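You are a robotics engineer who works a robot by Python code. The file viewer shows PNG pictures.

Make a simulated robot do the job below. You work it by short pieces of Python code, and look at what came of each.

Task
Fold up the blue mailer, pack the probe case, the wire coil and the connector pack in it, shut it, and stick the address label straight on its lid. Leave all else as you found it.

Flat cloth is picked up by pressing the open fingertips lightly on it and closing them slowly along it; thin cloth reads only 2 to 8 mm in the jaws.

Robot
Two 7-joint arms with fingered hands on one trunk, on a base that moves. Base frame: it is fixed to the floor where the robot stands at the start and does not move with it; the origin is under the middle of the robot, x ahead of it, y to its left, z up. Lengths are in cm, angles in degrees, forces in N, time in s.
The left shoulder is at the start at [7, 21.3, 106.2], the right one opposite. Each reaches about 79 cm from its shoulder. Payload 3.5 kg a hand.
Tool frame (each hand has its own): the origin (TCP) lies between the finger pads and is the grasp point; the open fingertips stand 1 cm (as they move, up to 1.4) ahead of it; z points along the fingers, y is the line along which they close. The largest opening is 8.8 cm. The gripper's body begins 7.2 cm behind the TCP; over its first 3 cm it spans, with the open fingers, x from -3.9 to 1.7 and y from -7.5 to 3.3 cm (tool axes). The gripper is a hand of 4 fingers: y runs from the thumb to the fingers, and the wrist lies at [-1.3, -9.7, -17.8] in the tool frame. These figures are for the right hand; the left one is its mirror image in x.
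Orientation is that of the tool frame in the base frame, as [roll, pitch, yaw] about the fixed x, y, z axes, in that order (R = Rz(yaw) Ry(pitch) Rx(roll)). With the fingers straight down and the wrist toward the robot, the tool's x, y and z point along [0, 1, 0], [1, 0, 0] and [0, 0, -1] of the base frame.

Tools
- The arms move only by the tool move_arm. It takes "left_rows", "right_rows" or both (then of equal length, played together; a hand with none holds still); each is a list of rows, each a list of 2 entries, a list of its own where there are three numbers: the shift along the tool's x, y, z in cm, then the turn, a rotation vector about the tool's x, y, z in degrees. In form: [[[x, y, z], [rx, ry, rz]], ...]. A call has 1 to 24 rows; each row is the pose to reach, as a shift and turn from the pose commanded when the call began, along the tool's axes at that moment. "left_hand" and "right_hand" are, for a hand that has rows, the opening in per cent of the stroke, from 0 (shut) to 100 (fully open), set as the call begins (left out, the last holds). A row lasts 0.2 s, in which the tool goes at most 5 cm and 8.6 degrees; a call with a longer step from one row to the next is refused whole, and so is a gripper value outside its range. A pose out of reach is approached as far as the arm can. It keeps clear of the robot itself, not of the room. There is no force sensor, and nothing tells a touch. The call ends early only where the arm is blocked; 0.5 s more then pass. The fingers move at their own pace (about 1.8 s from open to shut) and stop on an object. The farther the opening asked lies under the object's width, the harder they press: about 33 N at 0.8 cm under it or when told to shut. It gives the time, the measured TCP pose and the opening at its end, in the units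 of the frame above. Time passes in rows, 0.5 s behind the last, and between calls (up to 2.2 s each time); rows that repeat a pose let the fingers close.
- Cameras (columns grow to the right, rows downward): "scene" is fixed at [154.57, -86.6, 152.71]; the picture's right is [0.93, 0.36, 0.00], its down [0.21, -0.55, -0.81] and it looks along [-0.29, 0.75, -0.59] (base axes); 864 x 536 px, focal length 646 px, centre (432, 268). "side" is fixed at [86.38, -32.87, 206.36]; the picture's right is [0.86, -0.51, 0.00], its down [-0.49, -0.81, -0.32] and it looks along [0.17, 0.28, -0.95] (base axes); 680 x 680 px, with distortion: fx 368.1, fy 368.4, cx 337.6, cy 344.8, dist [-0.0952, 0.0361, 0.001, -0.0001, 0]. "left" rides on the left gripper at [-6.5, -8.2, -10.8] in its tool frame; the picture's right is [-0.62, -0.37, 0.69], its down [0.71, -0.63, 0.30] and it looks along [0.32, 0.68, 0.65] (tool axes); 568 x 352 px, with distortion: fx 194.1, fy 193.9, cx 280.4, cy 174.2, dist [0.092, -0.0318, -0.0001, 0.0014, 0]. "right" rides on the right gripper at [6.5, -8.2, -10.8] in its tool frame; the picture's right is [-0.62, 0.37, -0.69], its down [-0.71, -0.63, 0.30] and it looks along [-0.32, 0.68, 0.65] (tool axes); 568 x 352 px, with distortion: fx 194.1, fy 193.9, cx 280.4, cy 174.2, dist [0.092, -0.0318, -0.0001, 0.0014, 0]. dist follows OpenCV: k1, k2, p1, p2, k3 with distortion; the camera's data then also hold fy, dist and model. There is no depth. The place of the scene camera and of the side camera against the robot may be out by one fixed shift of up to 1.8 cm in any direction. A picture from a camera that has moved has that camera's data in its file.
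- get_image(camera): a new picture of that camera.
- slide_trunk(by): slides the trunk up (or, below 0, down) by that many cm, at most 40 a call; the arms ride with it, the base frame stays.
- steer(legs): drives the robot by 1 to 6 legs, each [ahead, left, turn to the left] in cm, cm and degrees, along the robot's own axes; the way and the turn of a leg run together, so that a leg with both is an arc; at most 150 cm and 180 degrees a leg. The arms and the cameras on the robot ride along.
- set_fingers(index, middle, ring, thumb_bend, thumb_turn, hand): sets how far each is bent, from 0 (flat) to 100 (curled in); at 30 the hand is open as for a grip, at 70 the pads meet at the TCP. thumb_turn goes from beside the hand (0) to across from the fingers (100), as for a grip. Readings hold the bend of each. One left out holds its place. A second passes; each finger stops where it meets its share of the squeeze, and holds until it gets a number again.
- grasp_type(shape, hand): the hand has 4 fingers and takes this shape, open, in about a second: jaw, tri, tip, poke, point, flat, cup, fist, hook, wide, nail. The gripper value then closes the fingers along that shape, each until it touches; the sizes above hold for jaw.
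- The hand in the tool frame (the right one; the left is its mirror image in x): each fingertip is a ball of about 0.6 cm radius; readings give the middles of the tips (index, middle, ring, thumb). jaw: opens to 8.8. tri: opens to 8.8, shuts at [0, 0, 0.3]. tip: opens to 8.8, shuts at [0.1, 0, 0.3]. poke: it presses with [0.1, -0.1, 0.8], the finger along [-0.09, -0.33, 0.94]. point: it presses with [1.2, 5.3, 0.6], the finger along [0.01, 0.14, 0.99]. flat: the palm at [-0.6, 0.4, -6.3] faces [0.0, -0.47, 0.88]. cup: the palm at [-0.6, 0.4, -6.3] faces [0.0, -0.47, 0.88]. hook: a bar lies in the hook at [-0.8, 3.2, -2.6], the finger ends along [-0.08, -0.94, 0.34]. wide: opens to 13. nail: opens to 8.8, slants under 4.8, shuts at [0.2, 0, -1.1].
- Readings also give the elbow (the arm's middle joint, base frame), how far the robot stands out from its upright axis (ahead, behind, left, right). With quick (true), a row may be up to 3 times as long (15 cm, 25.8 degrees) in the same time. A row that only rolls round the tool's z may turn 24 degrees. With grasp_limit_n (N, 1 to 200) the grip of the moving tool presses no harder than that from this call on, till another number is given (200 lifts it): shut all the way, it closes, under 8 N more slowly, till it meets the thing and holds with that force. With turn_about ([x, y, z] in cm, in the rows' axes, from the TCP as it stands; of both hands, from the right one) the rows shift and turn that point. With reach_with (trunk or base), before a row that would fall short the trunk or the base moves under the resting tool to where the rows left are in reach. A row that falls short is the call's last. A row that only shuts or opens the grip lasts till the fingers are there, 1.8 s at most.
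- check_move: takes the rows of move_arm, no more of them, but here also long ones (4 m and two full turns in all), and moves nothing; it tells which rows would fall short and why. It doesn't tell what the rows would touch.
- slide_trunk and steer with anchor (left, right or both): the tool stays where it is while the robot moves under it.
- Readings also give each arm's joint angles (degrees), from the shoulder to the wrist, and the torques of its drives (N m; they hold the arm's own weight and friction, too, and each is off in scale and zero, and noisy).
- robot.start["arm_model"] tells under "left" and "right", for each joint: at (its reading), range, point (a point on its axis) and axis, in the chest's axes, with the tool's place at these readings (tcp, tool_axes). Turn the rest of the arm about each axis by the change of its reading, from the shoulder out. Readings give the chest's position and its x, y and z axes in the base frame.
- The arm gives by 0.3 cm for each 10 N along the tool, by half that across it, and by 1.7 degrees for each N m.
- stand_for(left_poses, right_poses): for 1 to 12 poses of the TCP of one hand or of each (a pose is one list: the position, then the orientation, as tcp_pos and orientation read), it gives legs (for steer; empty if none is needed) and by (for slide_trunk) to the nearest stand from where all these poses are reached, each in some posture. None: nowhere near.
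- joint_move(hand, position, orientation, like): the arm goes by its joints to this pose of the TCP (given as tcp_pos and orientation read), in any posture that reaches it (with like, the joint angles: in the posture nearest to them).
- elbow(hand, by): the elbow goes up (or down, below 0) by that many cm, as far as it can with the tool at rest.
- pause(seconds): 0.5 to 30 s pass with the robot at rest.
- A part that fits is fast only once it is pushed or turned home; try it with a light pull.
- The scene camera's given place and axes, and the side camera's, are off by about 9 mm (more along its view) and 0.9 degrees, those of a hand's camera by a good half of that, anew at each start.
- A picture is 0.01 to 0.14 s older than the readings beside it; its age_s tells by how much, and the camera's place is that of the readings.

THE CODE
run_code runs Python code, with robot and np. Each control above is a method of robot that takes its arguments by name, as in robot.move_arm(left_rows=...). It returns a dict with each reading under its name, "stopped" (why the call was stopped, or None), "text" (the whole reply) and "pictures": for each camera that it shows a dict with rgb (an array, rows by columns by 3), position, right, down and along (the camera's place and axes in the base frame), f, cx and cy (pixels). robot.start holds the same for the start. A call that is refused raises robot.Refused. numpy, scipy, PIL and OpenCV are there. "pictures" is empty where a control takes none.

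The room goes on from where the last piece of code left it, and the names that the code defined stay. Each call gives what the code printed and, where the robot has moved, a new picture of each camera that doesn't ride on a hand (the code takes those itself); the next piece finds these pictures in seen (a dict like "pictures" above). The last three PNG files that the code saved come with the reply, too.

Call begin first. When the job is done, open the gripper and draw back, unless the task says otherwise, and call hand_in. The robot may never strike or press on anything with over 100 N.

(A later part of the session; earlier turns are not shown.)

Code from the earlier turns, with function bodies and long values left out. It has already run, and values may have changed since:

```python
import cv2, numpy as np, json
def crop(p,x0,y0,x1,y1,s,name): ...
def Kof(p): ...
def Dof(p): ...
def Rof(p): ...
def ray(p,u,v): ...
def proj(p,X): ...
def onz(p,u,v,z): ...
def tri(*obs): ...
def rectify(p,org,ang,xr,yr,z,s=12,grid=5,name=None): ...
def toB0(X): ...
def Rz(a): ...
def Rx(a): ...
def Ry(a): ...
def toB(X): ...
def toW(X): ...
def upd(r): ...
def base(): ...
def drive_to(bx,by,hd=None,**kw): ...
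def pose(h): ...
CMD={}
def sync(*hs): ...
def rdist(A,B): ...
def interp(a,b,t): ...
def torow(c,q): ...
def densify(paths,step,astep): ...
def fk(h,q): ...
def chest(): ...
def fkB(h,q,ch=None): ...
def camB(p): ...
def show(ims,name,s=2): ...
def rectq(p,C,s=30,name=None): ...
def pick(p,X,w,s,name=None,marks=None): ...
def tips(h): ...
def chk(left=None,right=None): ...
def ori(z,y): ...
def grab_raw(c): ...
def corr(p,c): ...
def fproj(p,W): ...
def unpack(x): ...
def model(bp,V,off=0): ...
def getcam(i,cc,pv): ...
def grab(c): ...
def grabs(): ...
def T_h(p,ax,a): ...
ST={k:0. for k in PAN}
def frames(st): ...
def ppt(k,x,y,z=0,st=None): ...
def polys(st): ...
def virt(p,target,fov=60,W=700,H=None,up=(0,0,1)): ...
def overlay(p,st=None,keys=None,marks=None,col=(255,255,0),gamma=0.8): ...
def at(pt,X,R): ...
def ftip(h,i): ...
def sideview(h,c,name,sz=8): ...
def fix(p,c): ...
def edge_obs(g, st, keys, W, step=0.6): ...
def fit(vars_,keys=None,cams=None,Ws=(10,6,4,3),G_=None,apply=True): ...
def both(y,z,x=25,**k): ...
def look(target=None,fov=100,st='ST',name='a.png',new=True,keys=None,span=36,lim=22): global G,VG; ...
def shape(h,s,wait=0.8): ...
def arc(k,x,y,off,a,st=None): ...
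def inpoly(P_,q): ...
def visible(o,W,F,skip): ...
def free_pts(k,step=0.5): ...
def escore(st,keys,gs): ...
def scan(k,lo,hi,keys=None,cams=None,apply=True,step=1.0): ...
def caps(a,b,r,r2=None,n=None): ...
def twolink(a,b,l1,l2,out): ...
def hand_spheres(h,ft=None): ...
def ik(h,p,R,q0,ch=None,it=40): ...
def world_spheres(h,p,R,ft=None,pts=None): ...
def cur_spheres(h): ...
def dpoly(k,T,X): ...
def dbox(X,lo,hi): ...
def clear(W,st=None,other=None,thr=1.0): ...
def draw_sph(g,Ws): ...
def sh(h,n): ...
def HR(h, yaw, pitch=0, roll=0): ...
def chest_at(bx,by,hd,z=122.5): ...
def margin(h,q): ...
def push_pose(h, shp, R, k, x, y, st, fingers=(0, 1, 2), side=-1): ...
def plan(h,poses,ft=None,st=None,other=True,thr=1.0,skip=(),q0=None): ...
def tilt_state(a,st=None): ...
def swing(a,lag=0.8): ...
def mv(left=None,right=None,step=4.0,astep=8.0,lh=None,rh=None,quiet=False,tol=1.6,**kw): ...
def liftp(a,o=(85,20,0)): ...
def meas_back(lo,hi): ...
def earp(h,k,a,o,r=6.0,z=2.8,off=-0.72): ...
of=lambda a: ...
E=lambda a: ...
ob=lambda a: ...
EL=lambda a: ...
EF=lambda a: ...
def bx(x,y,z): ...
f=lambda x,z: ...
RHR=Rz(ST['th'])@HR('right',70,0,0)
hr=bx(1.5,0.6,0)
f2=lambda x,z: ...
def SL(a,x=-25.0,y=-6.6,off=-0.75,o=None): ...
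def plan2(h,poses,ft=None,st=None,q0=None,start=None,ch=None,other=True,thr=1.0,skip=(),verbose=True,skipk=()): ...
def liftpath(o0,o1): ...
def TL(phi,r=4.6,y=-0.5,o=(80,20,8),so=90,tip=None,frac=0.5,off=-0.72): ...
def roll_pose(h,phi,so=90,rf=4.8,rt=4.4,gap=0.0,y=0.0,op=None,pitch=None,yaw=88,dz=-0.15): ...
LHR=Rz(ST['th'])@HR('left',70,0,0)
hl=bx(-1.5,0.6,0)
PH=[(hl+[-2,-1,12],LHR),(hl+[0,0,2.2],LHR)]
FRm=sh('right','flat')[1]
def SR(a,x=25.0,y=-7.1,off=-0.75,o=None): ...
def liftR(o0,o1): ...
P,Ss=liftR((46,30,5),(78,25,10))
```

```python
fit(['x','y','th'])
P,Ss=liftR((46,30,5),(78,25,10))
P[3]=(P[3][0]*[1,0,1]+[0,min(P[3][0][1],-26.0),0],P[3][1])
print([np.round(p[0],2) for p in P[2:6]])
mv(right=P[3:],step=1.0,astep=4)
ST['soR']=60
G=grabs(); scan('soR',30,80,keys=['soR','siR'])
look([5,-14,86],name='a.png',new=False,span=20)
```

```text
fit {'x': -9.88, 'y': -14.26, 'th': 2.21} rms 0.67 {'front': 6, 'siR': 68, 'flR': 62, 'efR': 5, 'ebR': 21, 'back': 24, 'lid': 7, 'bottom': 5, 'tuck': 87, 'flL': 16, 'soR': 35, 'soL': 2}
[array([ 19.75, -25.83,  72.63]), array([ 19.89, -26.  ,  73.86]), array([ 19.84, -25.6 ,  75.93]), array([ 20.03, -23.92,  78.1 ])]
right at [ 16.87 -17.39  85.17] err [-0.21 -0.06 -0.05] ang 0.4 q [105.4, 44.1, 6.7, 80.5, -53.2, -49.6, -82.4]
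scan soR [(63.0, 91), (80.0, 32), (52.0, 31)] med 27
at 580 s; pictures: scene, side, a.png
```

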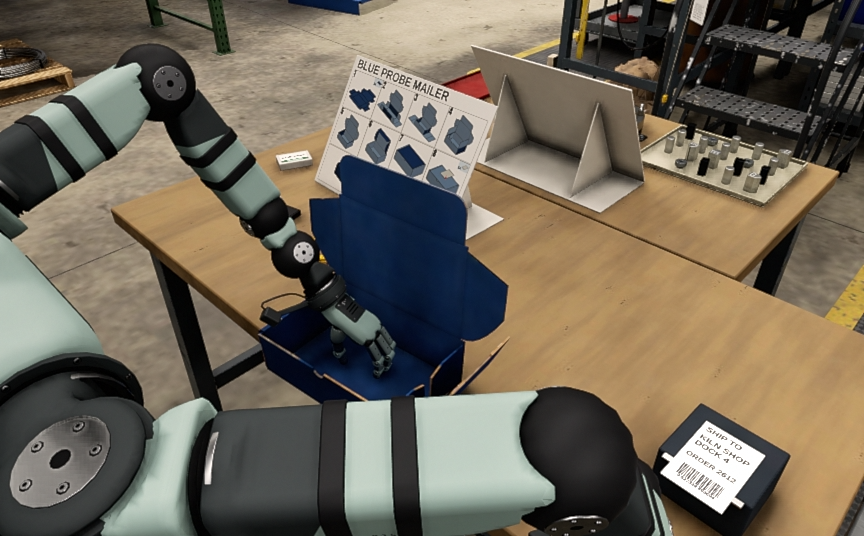

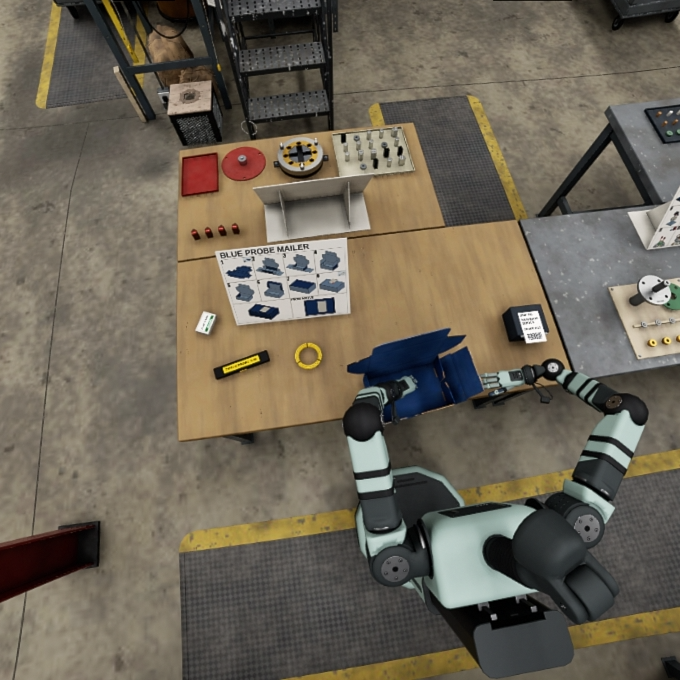

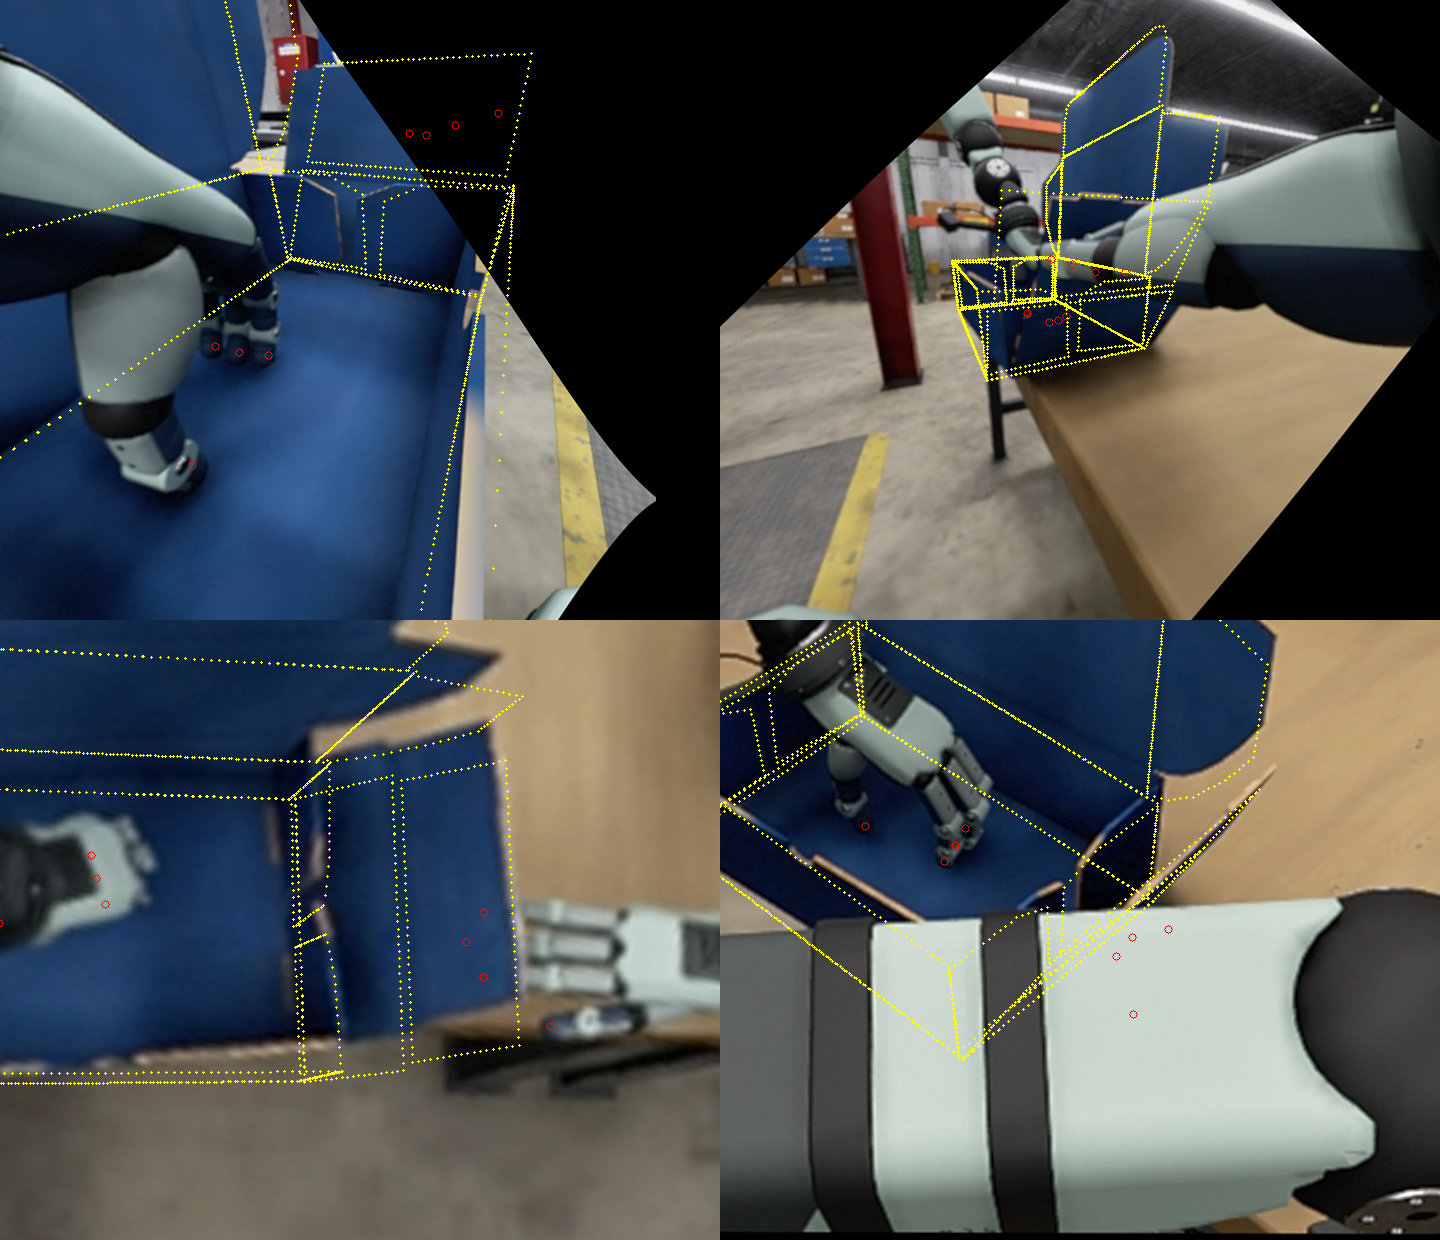

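```python
ST.update(th=8,x=-9.9,y=-13.8)
fit(['x','y','th','soR'],Ws=(16,12,8,5,4)); fit(['x','y','th','soR','back'])
look([0,-14,86],name='a.png',new=False,span=26)
print(tips('left'),tips('right'))
```

```text
fit {'x': -10.24, 'y': -13.47, 'th': 6.46, 'soR': 62.43} rms 0.75 {'front': 11, 'siR': 35, 'flR': 53, 'soR': 2, 'ebR': 3, 'lid': 10, 'tuck': 65, 'flL': 14, 'back': 2, 'bottom': 7, 'soL': 3}
fit {'x': -10.24, 'y': -13.48, 'th': 6.37, 'soR': 62.55, 'back': 86.27} rms 0.63 {'ebR': 6, 'front': 9, 'siR': 39, 'flR': 50, 'tuck': 68, 'back': 2, 'lid': 9, 'flL': 13, 'soL': 4, 'sbL': 2, 'bottom': 4, 'ebL': 3, 'soR': 5}
[[ -8.31 -12.48  80.93]
 [ -8.86 -11.02  80.96]
 [ -9.25  -9.79  81.26]
 [-14.23 -13.86  80.91]] [[ 10.49 -16.97  90.62]
 [  9.79 -15.02  89.93]
 [ 10.74 -13.31  89.96]
 [ 14.1  -19.59  91.32]]
at 580 s; pictures: a.png
```

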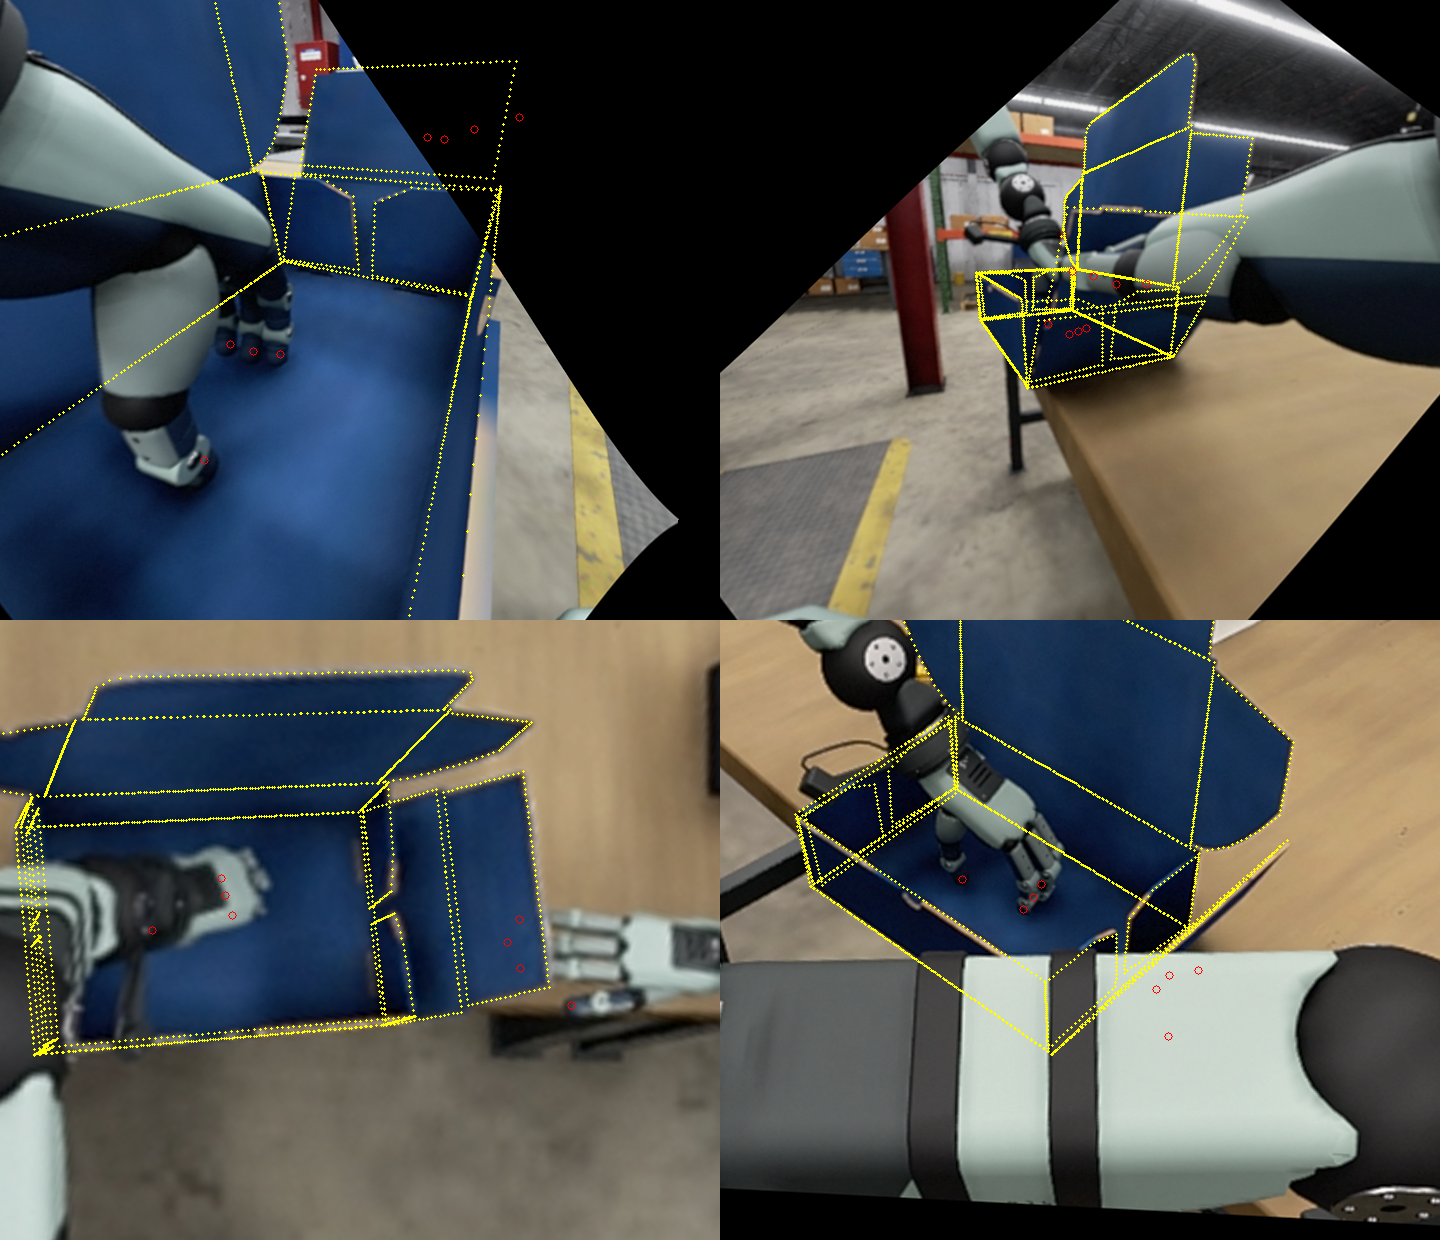

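```python
tb=np.linalg.inv(frames(ST)['siR'])@np.r_[tips('right')[1],1]; print(tb)
def TR(phi,r=4.6,y=-0.5,o=(80,20,8),so=90,frac=0.85,off=-0.72):
    s=dict(ST); s['soR']=so; s['sbR']=phi*frac; s['siR']=phi*(1-frac)
    return at(FRm,ppt('siR',21.55+r,y,off,s),Rz(ST['th'])@HR('right',*o)),s
y0=tb[1]
Q=[TR(0,3.7,y0,(74,25,10),so=75),TR(0,4.2,y0,(75,22,8),so=88)]+[TR(p,4.6,y0,o=(77,22-0.17*p,4)) for p in (15,30,45,60,75,90,100)]
plan2('right',[q[0] for q in Q],st=[q[1] for q in Q],thr=0.8)
chk(right=[q[0] for q in Q])
mv(right=[q[0] for q in Q[:5]],step=1.0,astep=4)
ST.update({k:Q[4][1][k] for k in ('soR','sbR','siR')})
G=grabs(); fit(['x','y','th'],keys=['lid','tuck','flL','flR','front','soL','back'])
look([0,-13,87],name='a.png',new=False,span=22)
```

```text
[24.65 -3.75 -1.45  1.  ]
0 [ 14.3 -17.7  86.8] e0.0 m31 [110, 41, 4, 87, -51, -45, -83] [(0.2, 'middle', 'siR'), (0.5, 'index', 'siR')]
1 [ 11.9 -17.9  88.3] e0.0 m35 [117, 36, 0, 95, -48, -39, -85] [(0.1, 'middle', 'siR'), (0.6, 'index', 'siR')]
2 [ 10.4 -17.7  89. ] e0.0 m38 [121, 32, -2, 100, -46, -33, -89] [(0.1, 'middle', 'siR'), (0.6, 'index', 'siR')]
3 [  9.2 -17.9  89. ] e0.0 m40 [123, 29, -2, 102, -44, -30, -88] [(-0.0, 'middle', 'siR'), (0.6, 'index', 'siR')]
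4 [  8.2 -18.1  88.7] e0.0 m40 [124, 26, -2, 104, -42, -28, -88] [(-0.1, 'middle', 'siR'), (0.6, 'index', 'siR')]
5 [  7.4 -18.2  88.1] e0.0 m39 [124, 23, -1, 105, -40, -25, -87] [(-0.2, 'middle', 'siR'), (0.6, 'index', 'siR'), (0.7, 'ring', 'siR')]
6 [  6.8 -18.3  87.3] e0.0 m38 [124, 20, -1, 105, -38, -23, -86] [(-0.2, 'middle', 'siR'), (0.4, 'ring', 'siR'), (0.6, 'index', 'siR')]
7 [  6.5 -18.3  86.4] e0.0 m38 [123, 18, 0, 105, -36, -21, -86] [(-0.3, 'middle', 'siR'), (0.1, 'ring', 'siR'), (0.5, 'index', 'siR')]
8 [  6.5 -18.4  85.8] e0.0 m38 [123, 17, 0, 105, -35, -21, -85] [(-0.3, 'middle', 'siR'), (-0.0, 'ring', 'siR'), (0.4, 'index', 'siR')]
every row is in reach
right fingertips at the last pose, as now bent (base frame): [[124.0, -31.1, 88.5], [124.3, -29.2, 87.6], [125.7, -27.9, 88.1], [126.0, -34.8, 90.3]]
right at [  8.05 -18.16  88.72] err [-0.15 -0.1   0.01] ang 0.5 q [124.2, 27.5, -0.4, 105.1, -39.4, -27.9, -89.3]
fit {'x': -10.14, 'y': -13.48, 'th': 6.37} rms 0.61 {'front': 4, 'tuck': 75, 'back': 10, 'flL': 15, 'lid': 4, 'flR': 25}
at 583 s; pictures: scene, side, a.png
```

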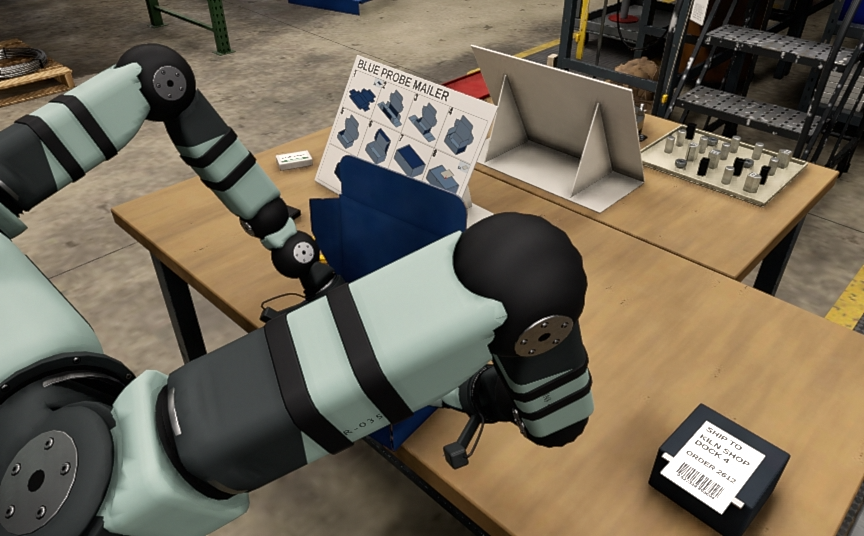

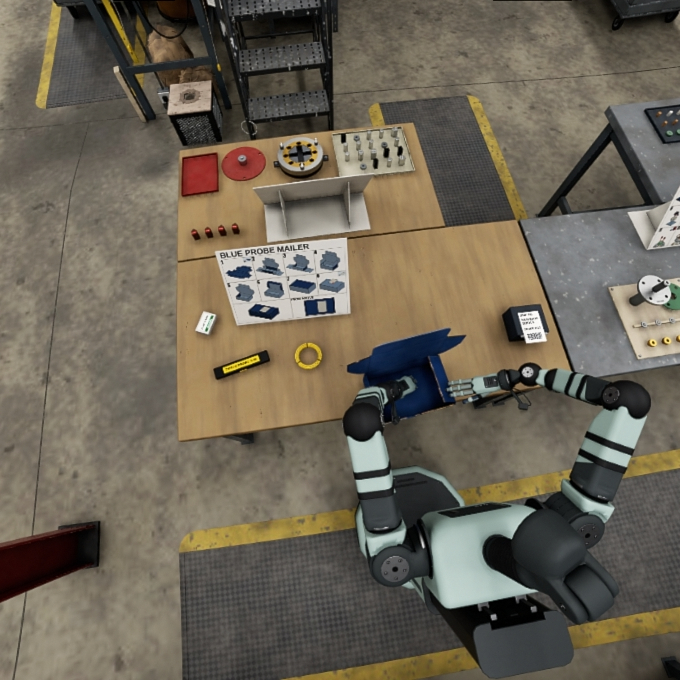

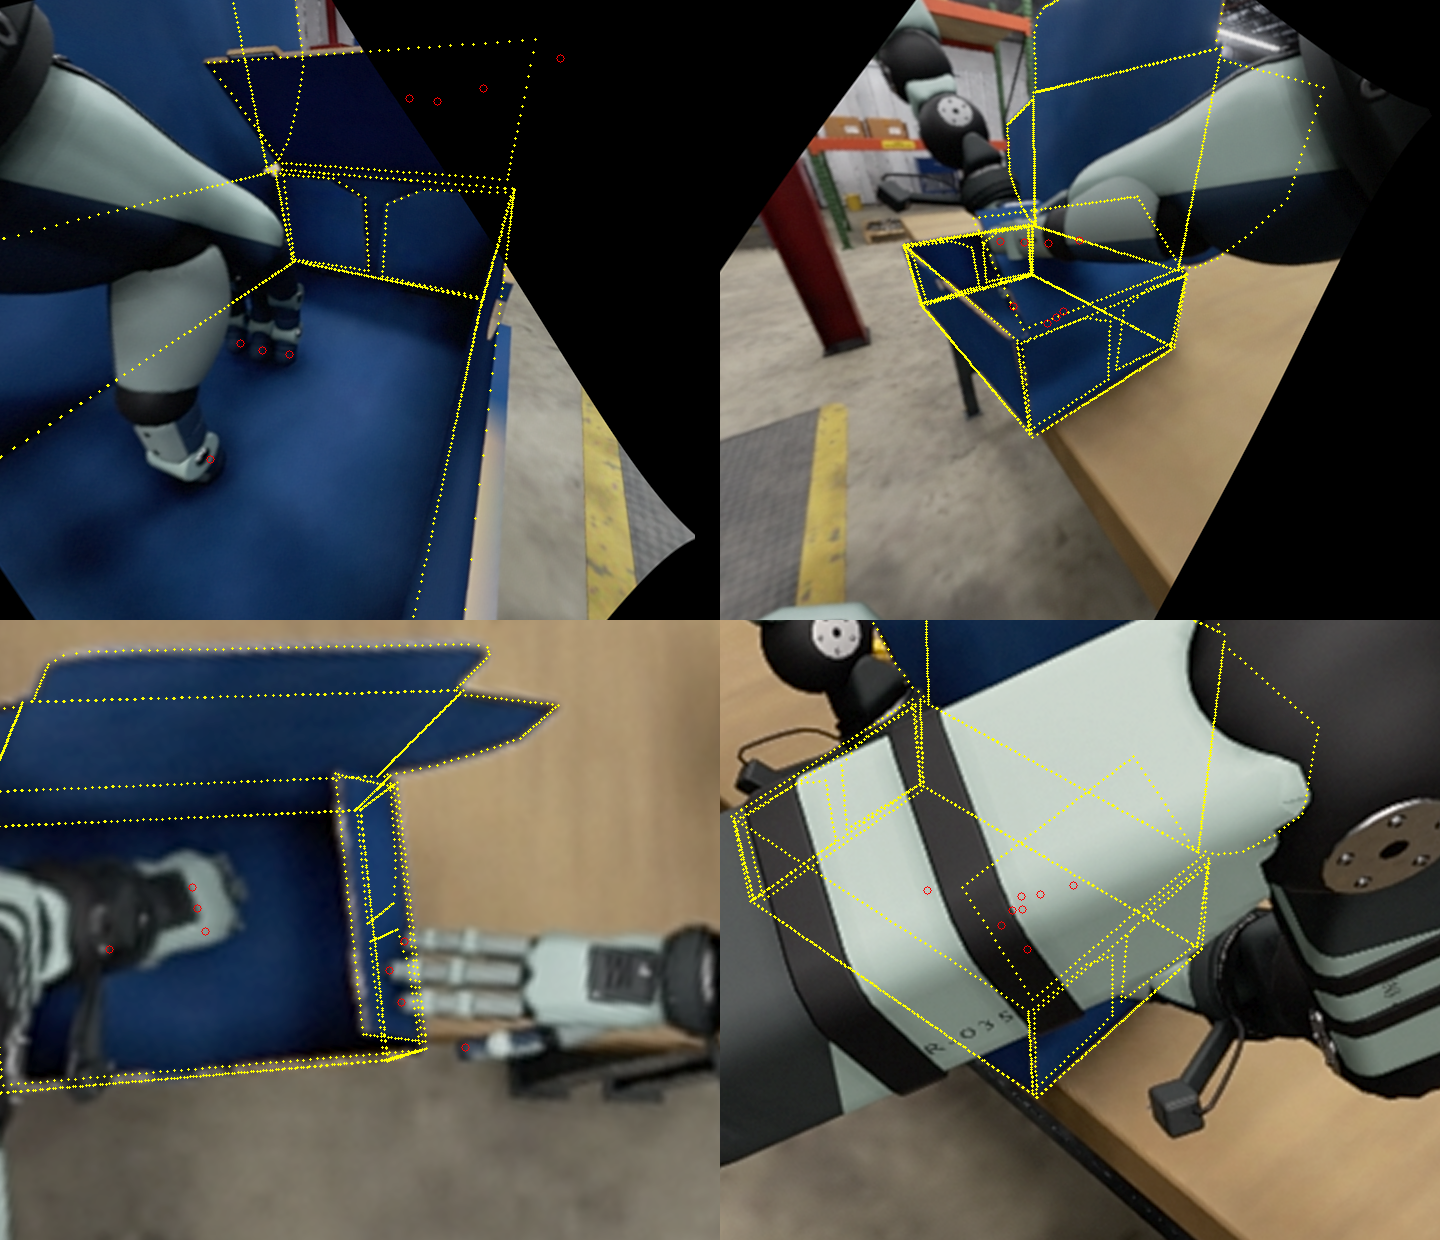

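```python
mv(right=[q[0] for q in Q[5:8]],step=0.8,astep=4)
ST.update({k:Q[7][1][k] for k in ('soR','sbR','siR')})
look([0,-13,87],name='a.png',span=18,fov=80)
mv(right=[Q[i][0] for i in (6,5,4,3)],step=1.2,astep=4)
p,R=CMD['right']
mv(right=[(p+[4,0.4,0.8],R),(p+[9,3,3],R)],step=1.5)
ST.update(soR=62,sbR=50,siR=0)
shape('right','jaw')
G=grabs(); fit(['x','y','th'],keys=['lid','tuck','flL','flR','front','soL','back']); scan('soR',40,80); scan('sbR',10,100,keys=['siR'])
look([2,-13,87],name='b.png',span=18,fov=80,new=False)
```

```text
right at [  6.21 -18.51  86.55] err [-0.32 -0.16  0.13] ang 0.3 q [123.6, 19.9, 1.1, 106.8, -34.0, -21.2, -87.4]
right at [  9.06 -17.84  89.  ] err [-0.16  0.07 -0.01] ang 0.1 q [123.4, 29.9, -0.9, 103.2, -41.7, -30.4, -89.8]
right at [ 18.06 -14.91  91.79] err [-0.16 -0.   -0.22] ang 0.3 q [124.5, 39.0, -3.1, 87.7, -46.5, -48.7, -83.5]
fit {'x': -10.23, 'y': -13.49, 'th': 6.41} rms 0.57 {'front': 7, 'flR': 41, 'tuck': 84, 'soL': 4, 'flL': 56, 'lid': 9, 'back': 2}
scan soR [(60.0, 74), (40.0, 50)] med 47
scan sbR [(49.0, 63), (35.0, 29), (95.0, 18)] med 12
at 591 s; pictures: scene, side, a.png, b.png
```

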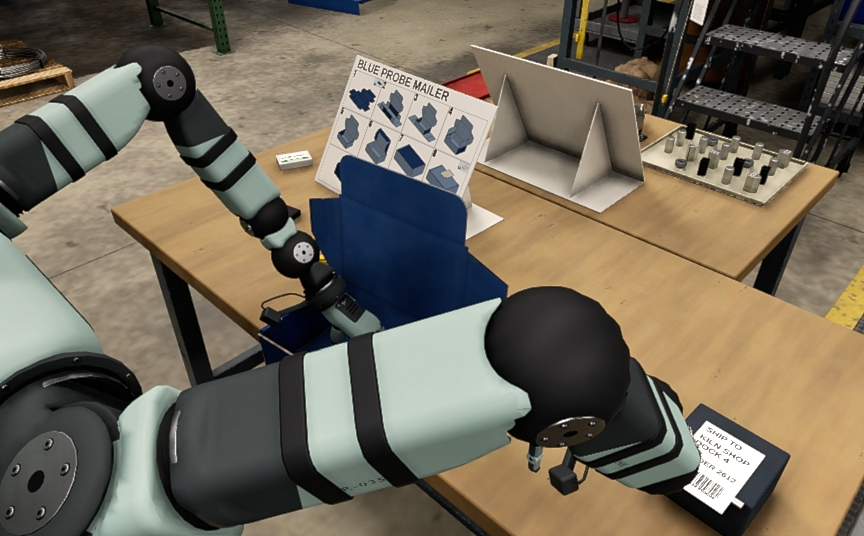

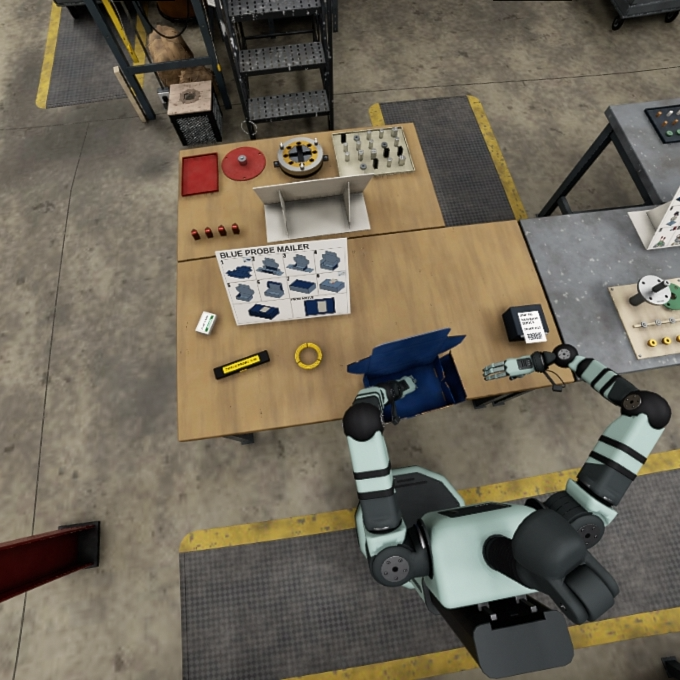

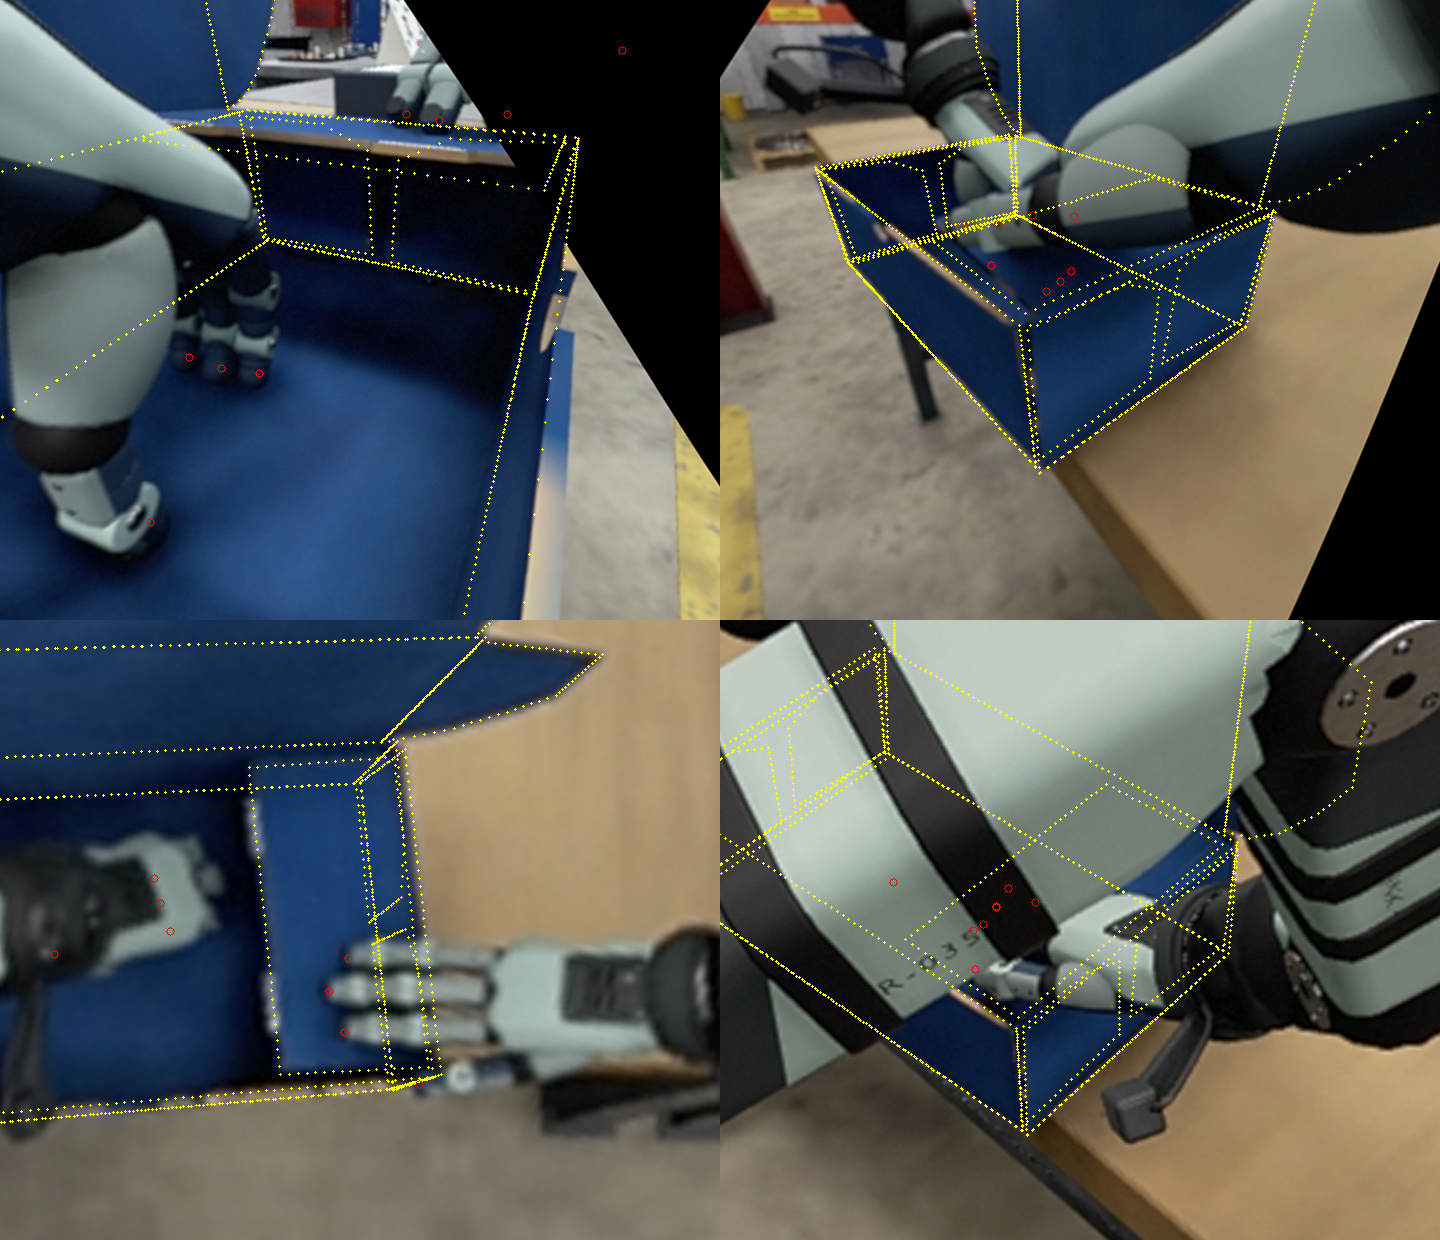

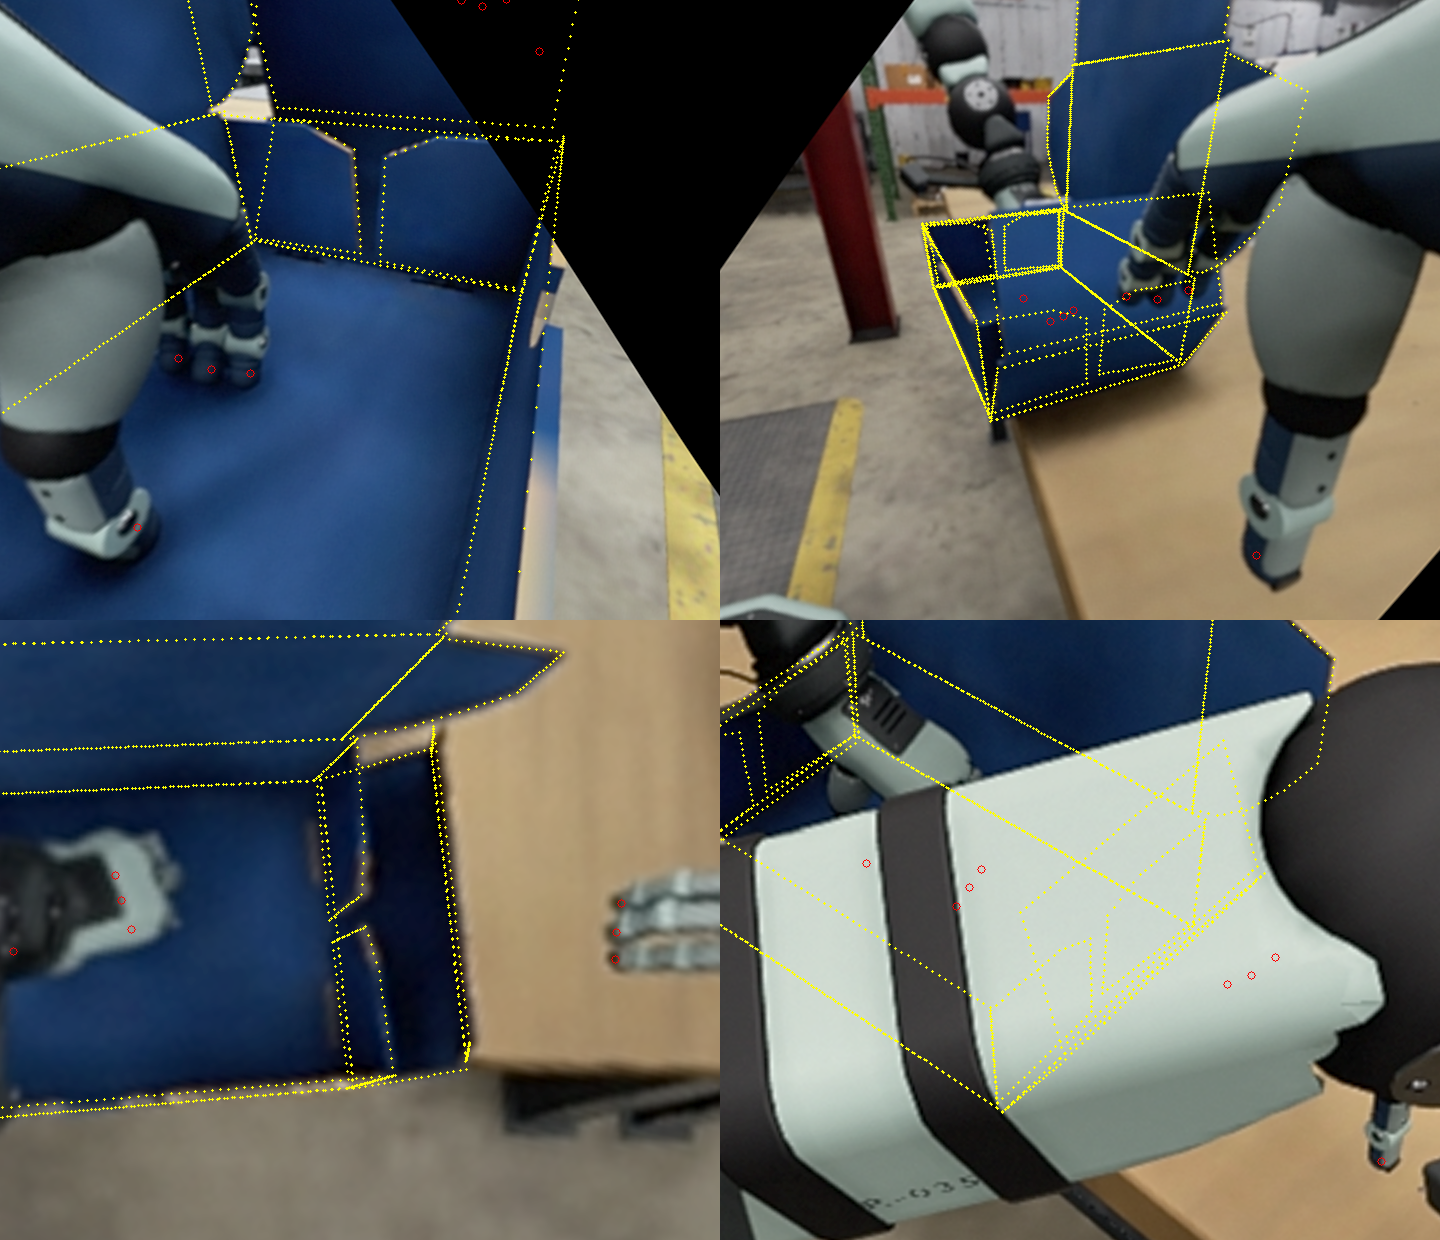

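```python
J=[roll_pose('right',28,so=58,op=90,pitch=26),roll_pose('right',49,so=60,op=90,pitch=26),roll_pose('right',52,so=76,op=90,pitch=28),roll_pose('right',58,so=90,op=90,pitch=30),roll_pose('right',75,op=90,pitch=32)]
J+=[roll_pose('right',p,gap=g,rt=rt,rf=rf) for p,g,rt,rf in ((90,0.7,3.6,4.8),(105,0.2,3.9,4.8),(120,-0.05,4.3,4.9),(135,-0.1,4.8,5.1),(147,-0.15,5.3,5.5),(156,-0.15,5.7,5.8))]
print([(round(j[3]),round(j[4])) for j in J])
print(plan2('right',[j[0] for j in J],ft=[j[2] for j in J],st=[j[1] for j in J],thr=0.6,skipk=('siR','soR','efR')))
chk(right=[j[0] for j in J])
```

```text
[(90, 26), (90, 26), (90, 28), (90, 30), (90, 32), (79, 33), (69, 28), (60, 23), (51, 18), (43, 14), (35, 11)]
0 [ 12.3 -12.   90.5] e0.0 m31 [106, 38, 17, 72, -52, -56, -81] []
1 [  9.9 -12.3  90.6] e0.0 m32 [108, 35, 15, 76, -51, -51, -82] []
2 [  6.2 -12.7  90.7] e0.0 m33 [108, 32, 16, 80, -51, -46, -83] []
3 [  2.8 -13.1  89.5] e0.0 m33 [105, 29, 18, 81, -50, -42, -84] []
4 [  1.9 -13.2  88. ] e0.0 m32 [100, 29, 21, 78, -52, -42, -84] []
5 [  1.1 -13.3  86.8] e0.0 m32 [98, 28, 22, 76, -52, -41, -84] []
6 [  0.8 -13.3  86.1] e0.0 m35 [101, 25, 19, 79, -49, -38, -86] []
7 [  0.7 -13.3  85.2] e0.0 m38 [103, 22, 16, 80, -45, -36, -86] []
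8 [  0.9 -13.2  84.3] e0.0 m41 [106, 20, 14, 82, -42, -33, -87] []
9 [  1.1 -13.2  83.5] e0.0 m39 [107, 17, 12, 83, -39, -31, -87] []
10 [  1.4 -13.2  83. ] e0.0 m37 [108, 15, 11, 84, -37, -30, -87] []
({'e': np.float64(0.0), 'm': 31, 'el': (72, 83)}, array([108.25,  14.83,  10.63,  83.82, -36.99, -30.14, -87.13]))
every row is in reach
right fingertips at the last pose, as now bent (base frame): [[123.7, -26.4, 83.5], [124.1, -25.0, 83.3], [124.6, -23.7, 83.7], [133.2, -29.0, 81.8]]
at 591 s; pictures: scene, side
```

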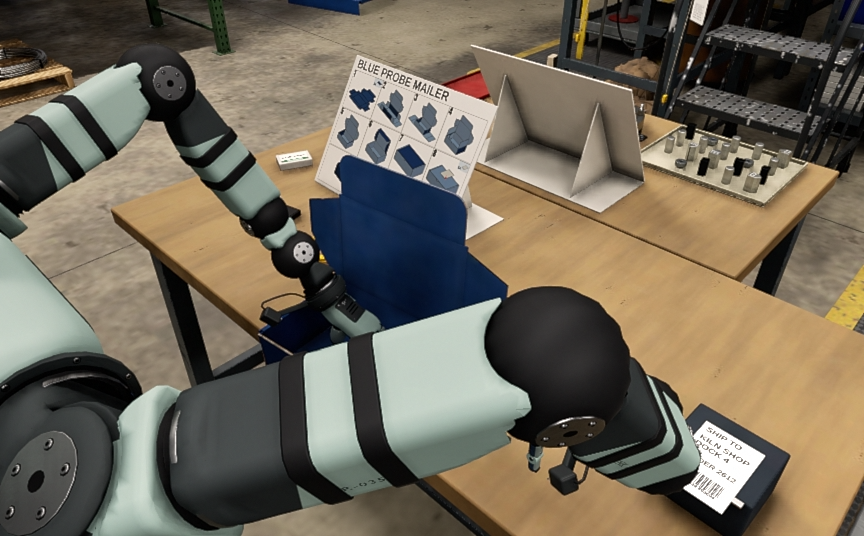

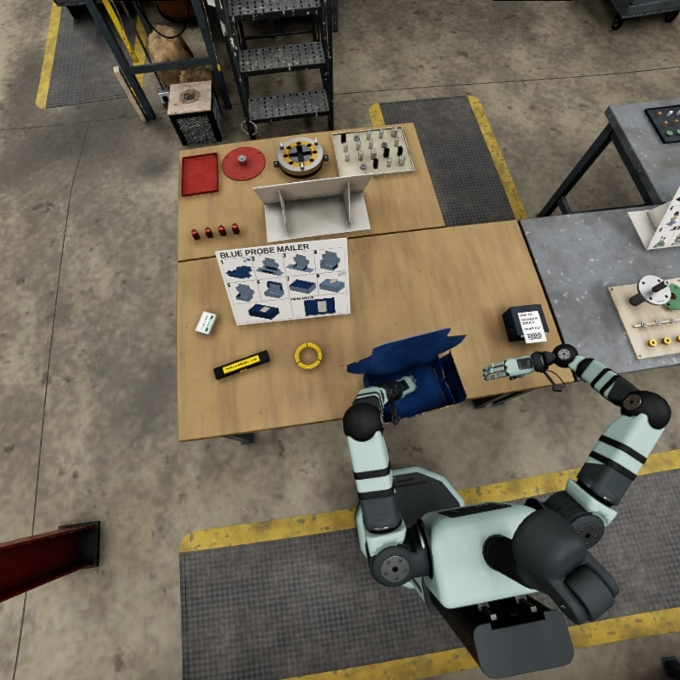

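```python
mv(right=J[0][0],rh=90,step=2,grasp_limit_n=200)
mv(right=[j[0] for j in J[1:5]],step=0.9,astep=4)
for j in J[5:]:
    mv(right=[j[0]],step=0.6,astep=3,rh=float(j[3])+1,quiet=True)
    print(round(j[3]),tips('right')[[1,3]].round(2).tolist(), np.round(pose('right')[0]-CMD['right'][0],2))
ST.update({k:J[-1][1][k] for k in ('soR','sbR','siR')})
G=grabs(); fit(['x','y','th','back'],keys=['lid','tuck','flL','flR','front','soL','soR','back'])
look([2,-12,84],name='a.png',span=18,fov=70,new=False)
```

```text
right at [ 12.23 -12.03  90.5 ] err [-0.08 -0.02  0.02] ang 0.9 q [106.0, 37.9, 16.7, 72.4, -53.5, -56.0, -81.1]
right at [  1.97 -13.22  87.74] err [ 0.11 -0.04 -0.25] ang 0.4 q [98.0, 30.6, 23.8, 77.8, -48.7, -43.4, -87.0]
79 [[-2.65, -12.85, 88.44], [4.46, -13.05, 84.05]] [ 0.03 -0.14 -0.34]
69 [[-2.67, -12.72, 87.32], [3.48, -13.2, 83.98]] [ 0.01 -0.11 -0.27]
60 [[-2.53, -12.78, 86.09], [3.41, -13.24, 83.54]] [-0.02 -0.13 -0.18]
51 [[-1.98, -12.6, 85.08], [3.21, -13.0, 83.27]] [-0.01  0.04  0.05]
43 [[-0.99, -12.41, 83.79], [3.48, -13.01, 82.72]] [ 0.25  0.11 -0.06]
35 [[-0.59, -12.4, 83.0], [3.08, -12.88, 82.47]] [ 0.09  0.09 -0.02]
fit {'x': -10.39, 'y': -13.62, 'th': 6.28, 'back': 86.45} rms 0.61 {'soR': 17, 'front': 12, 'flR': 24, 'flL': 17, 'tuck': 65, 'lid': 6}
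at 602 s; pictures: scene, side, a.png
```

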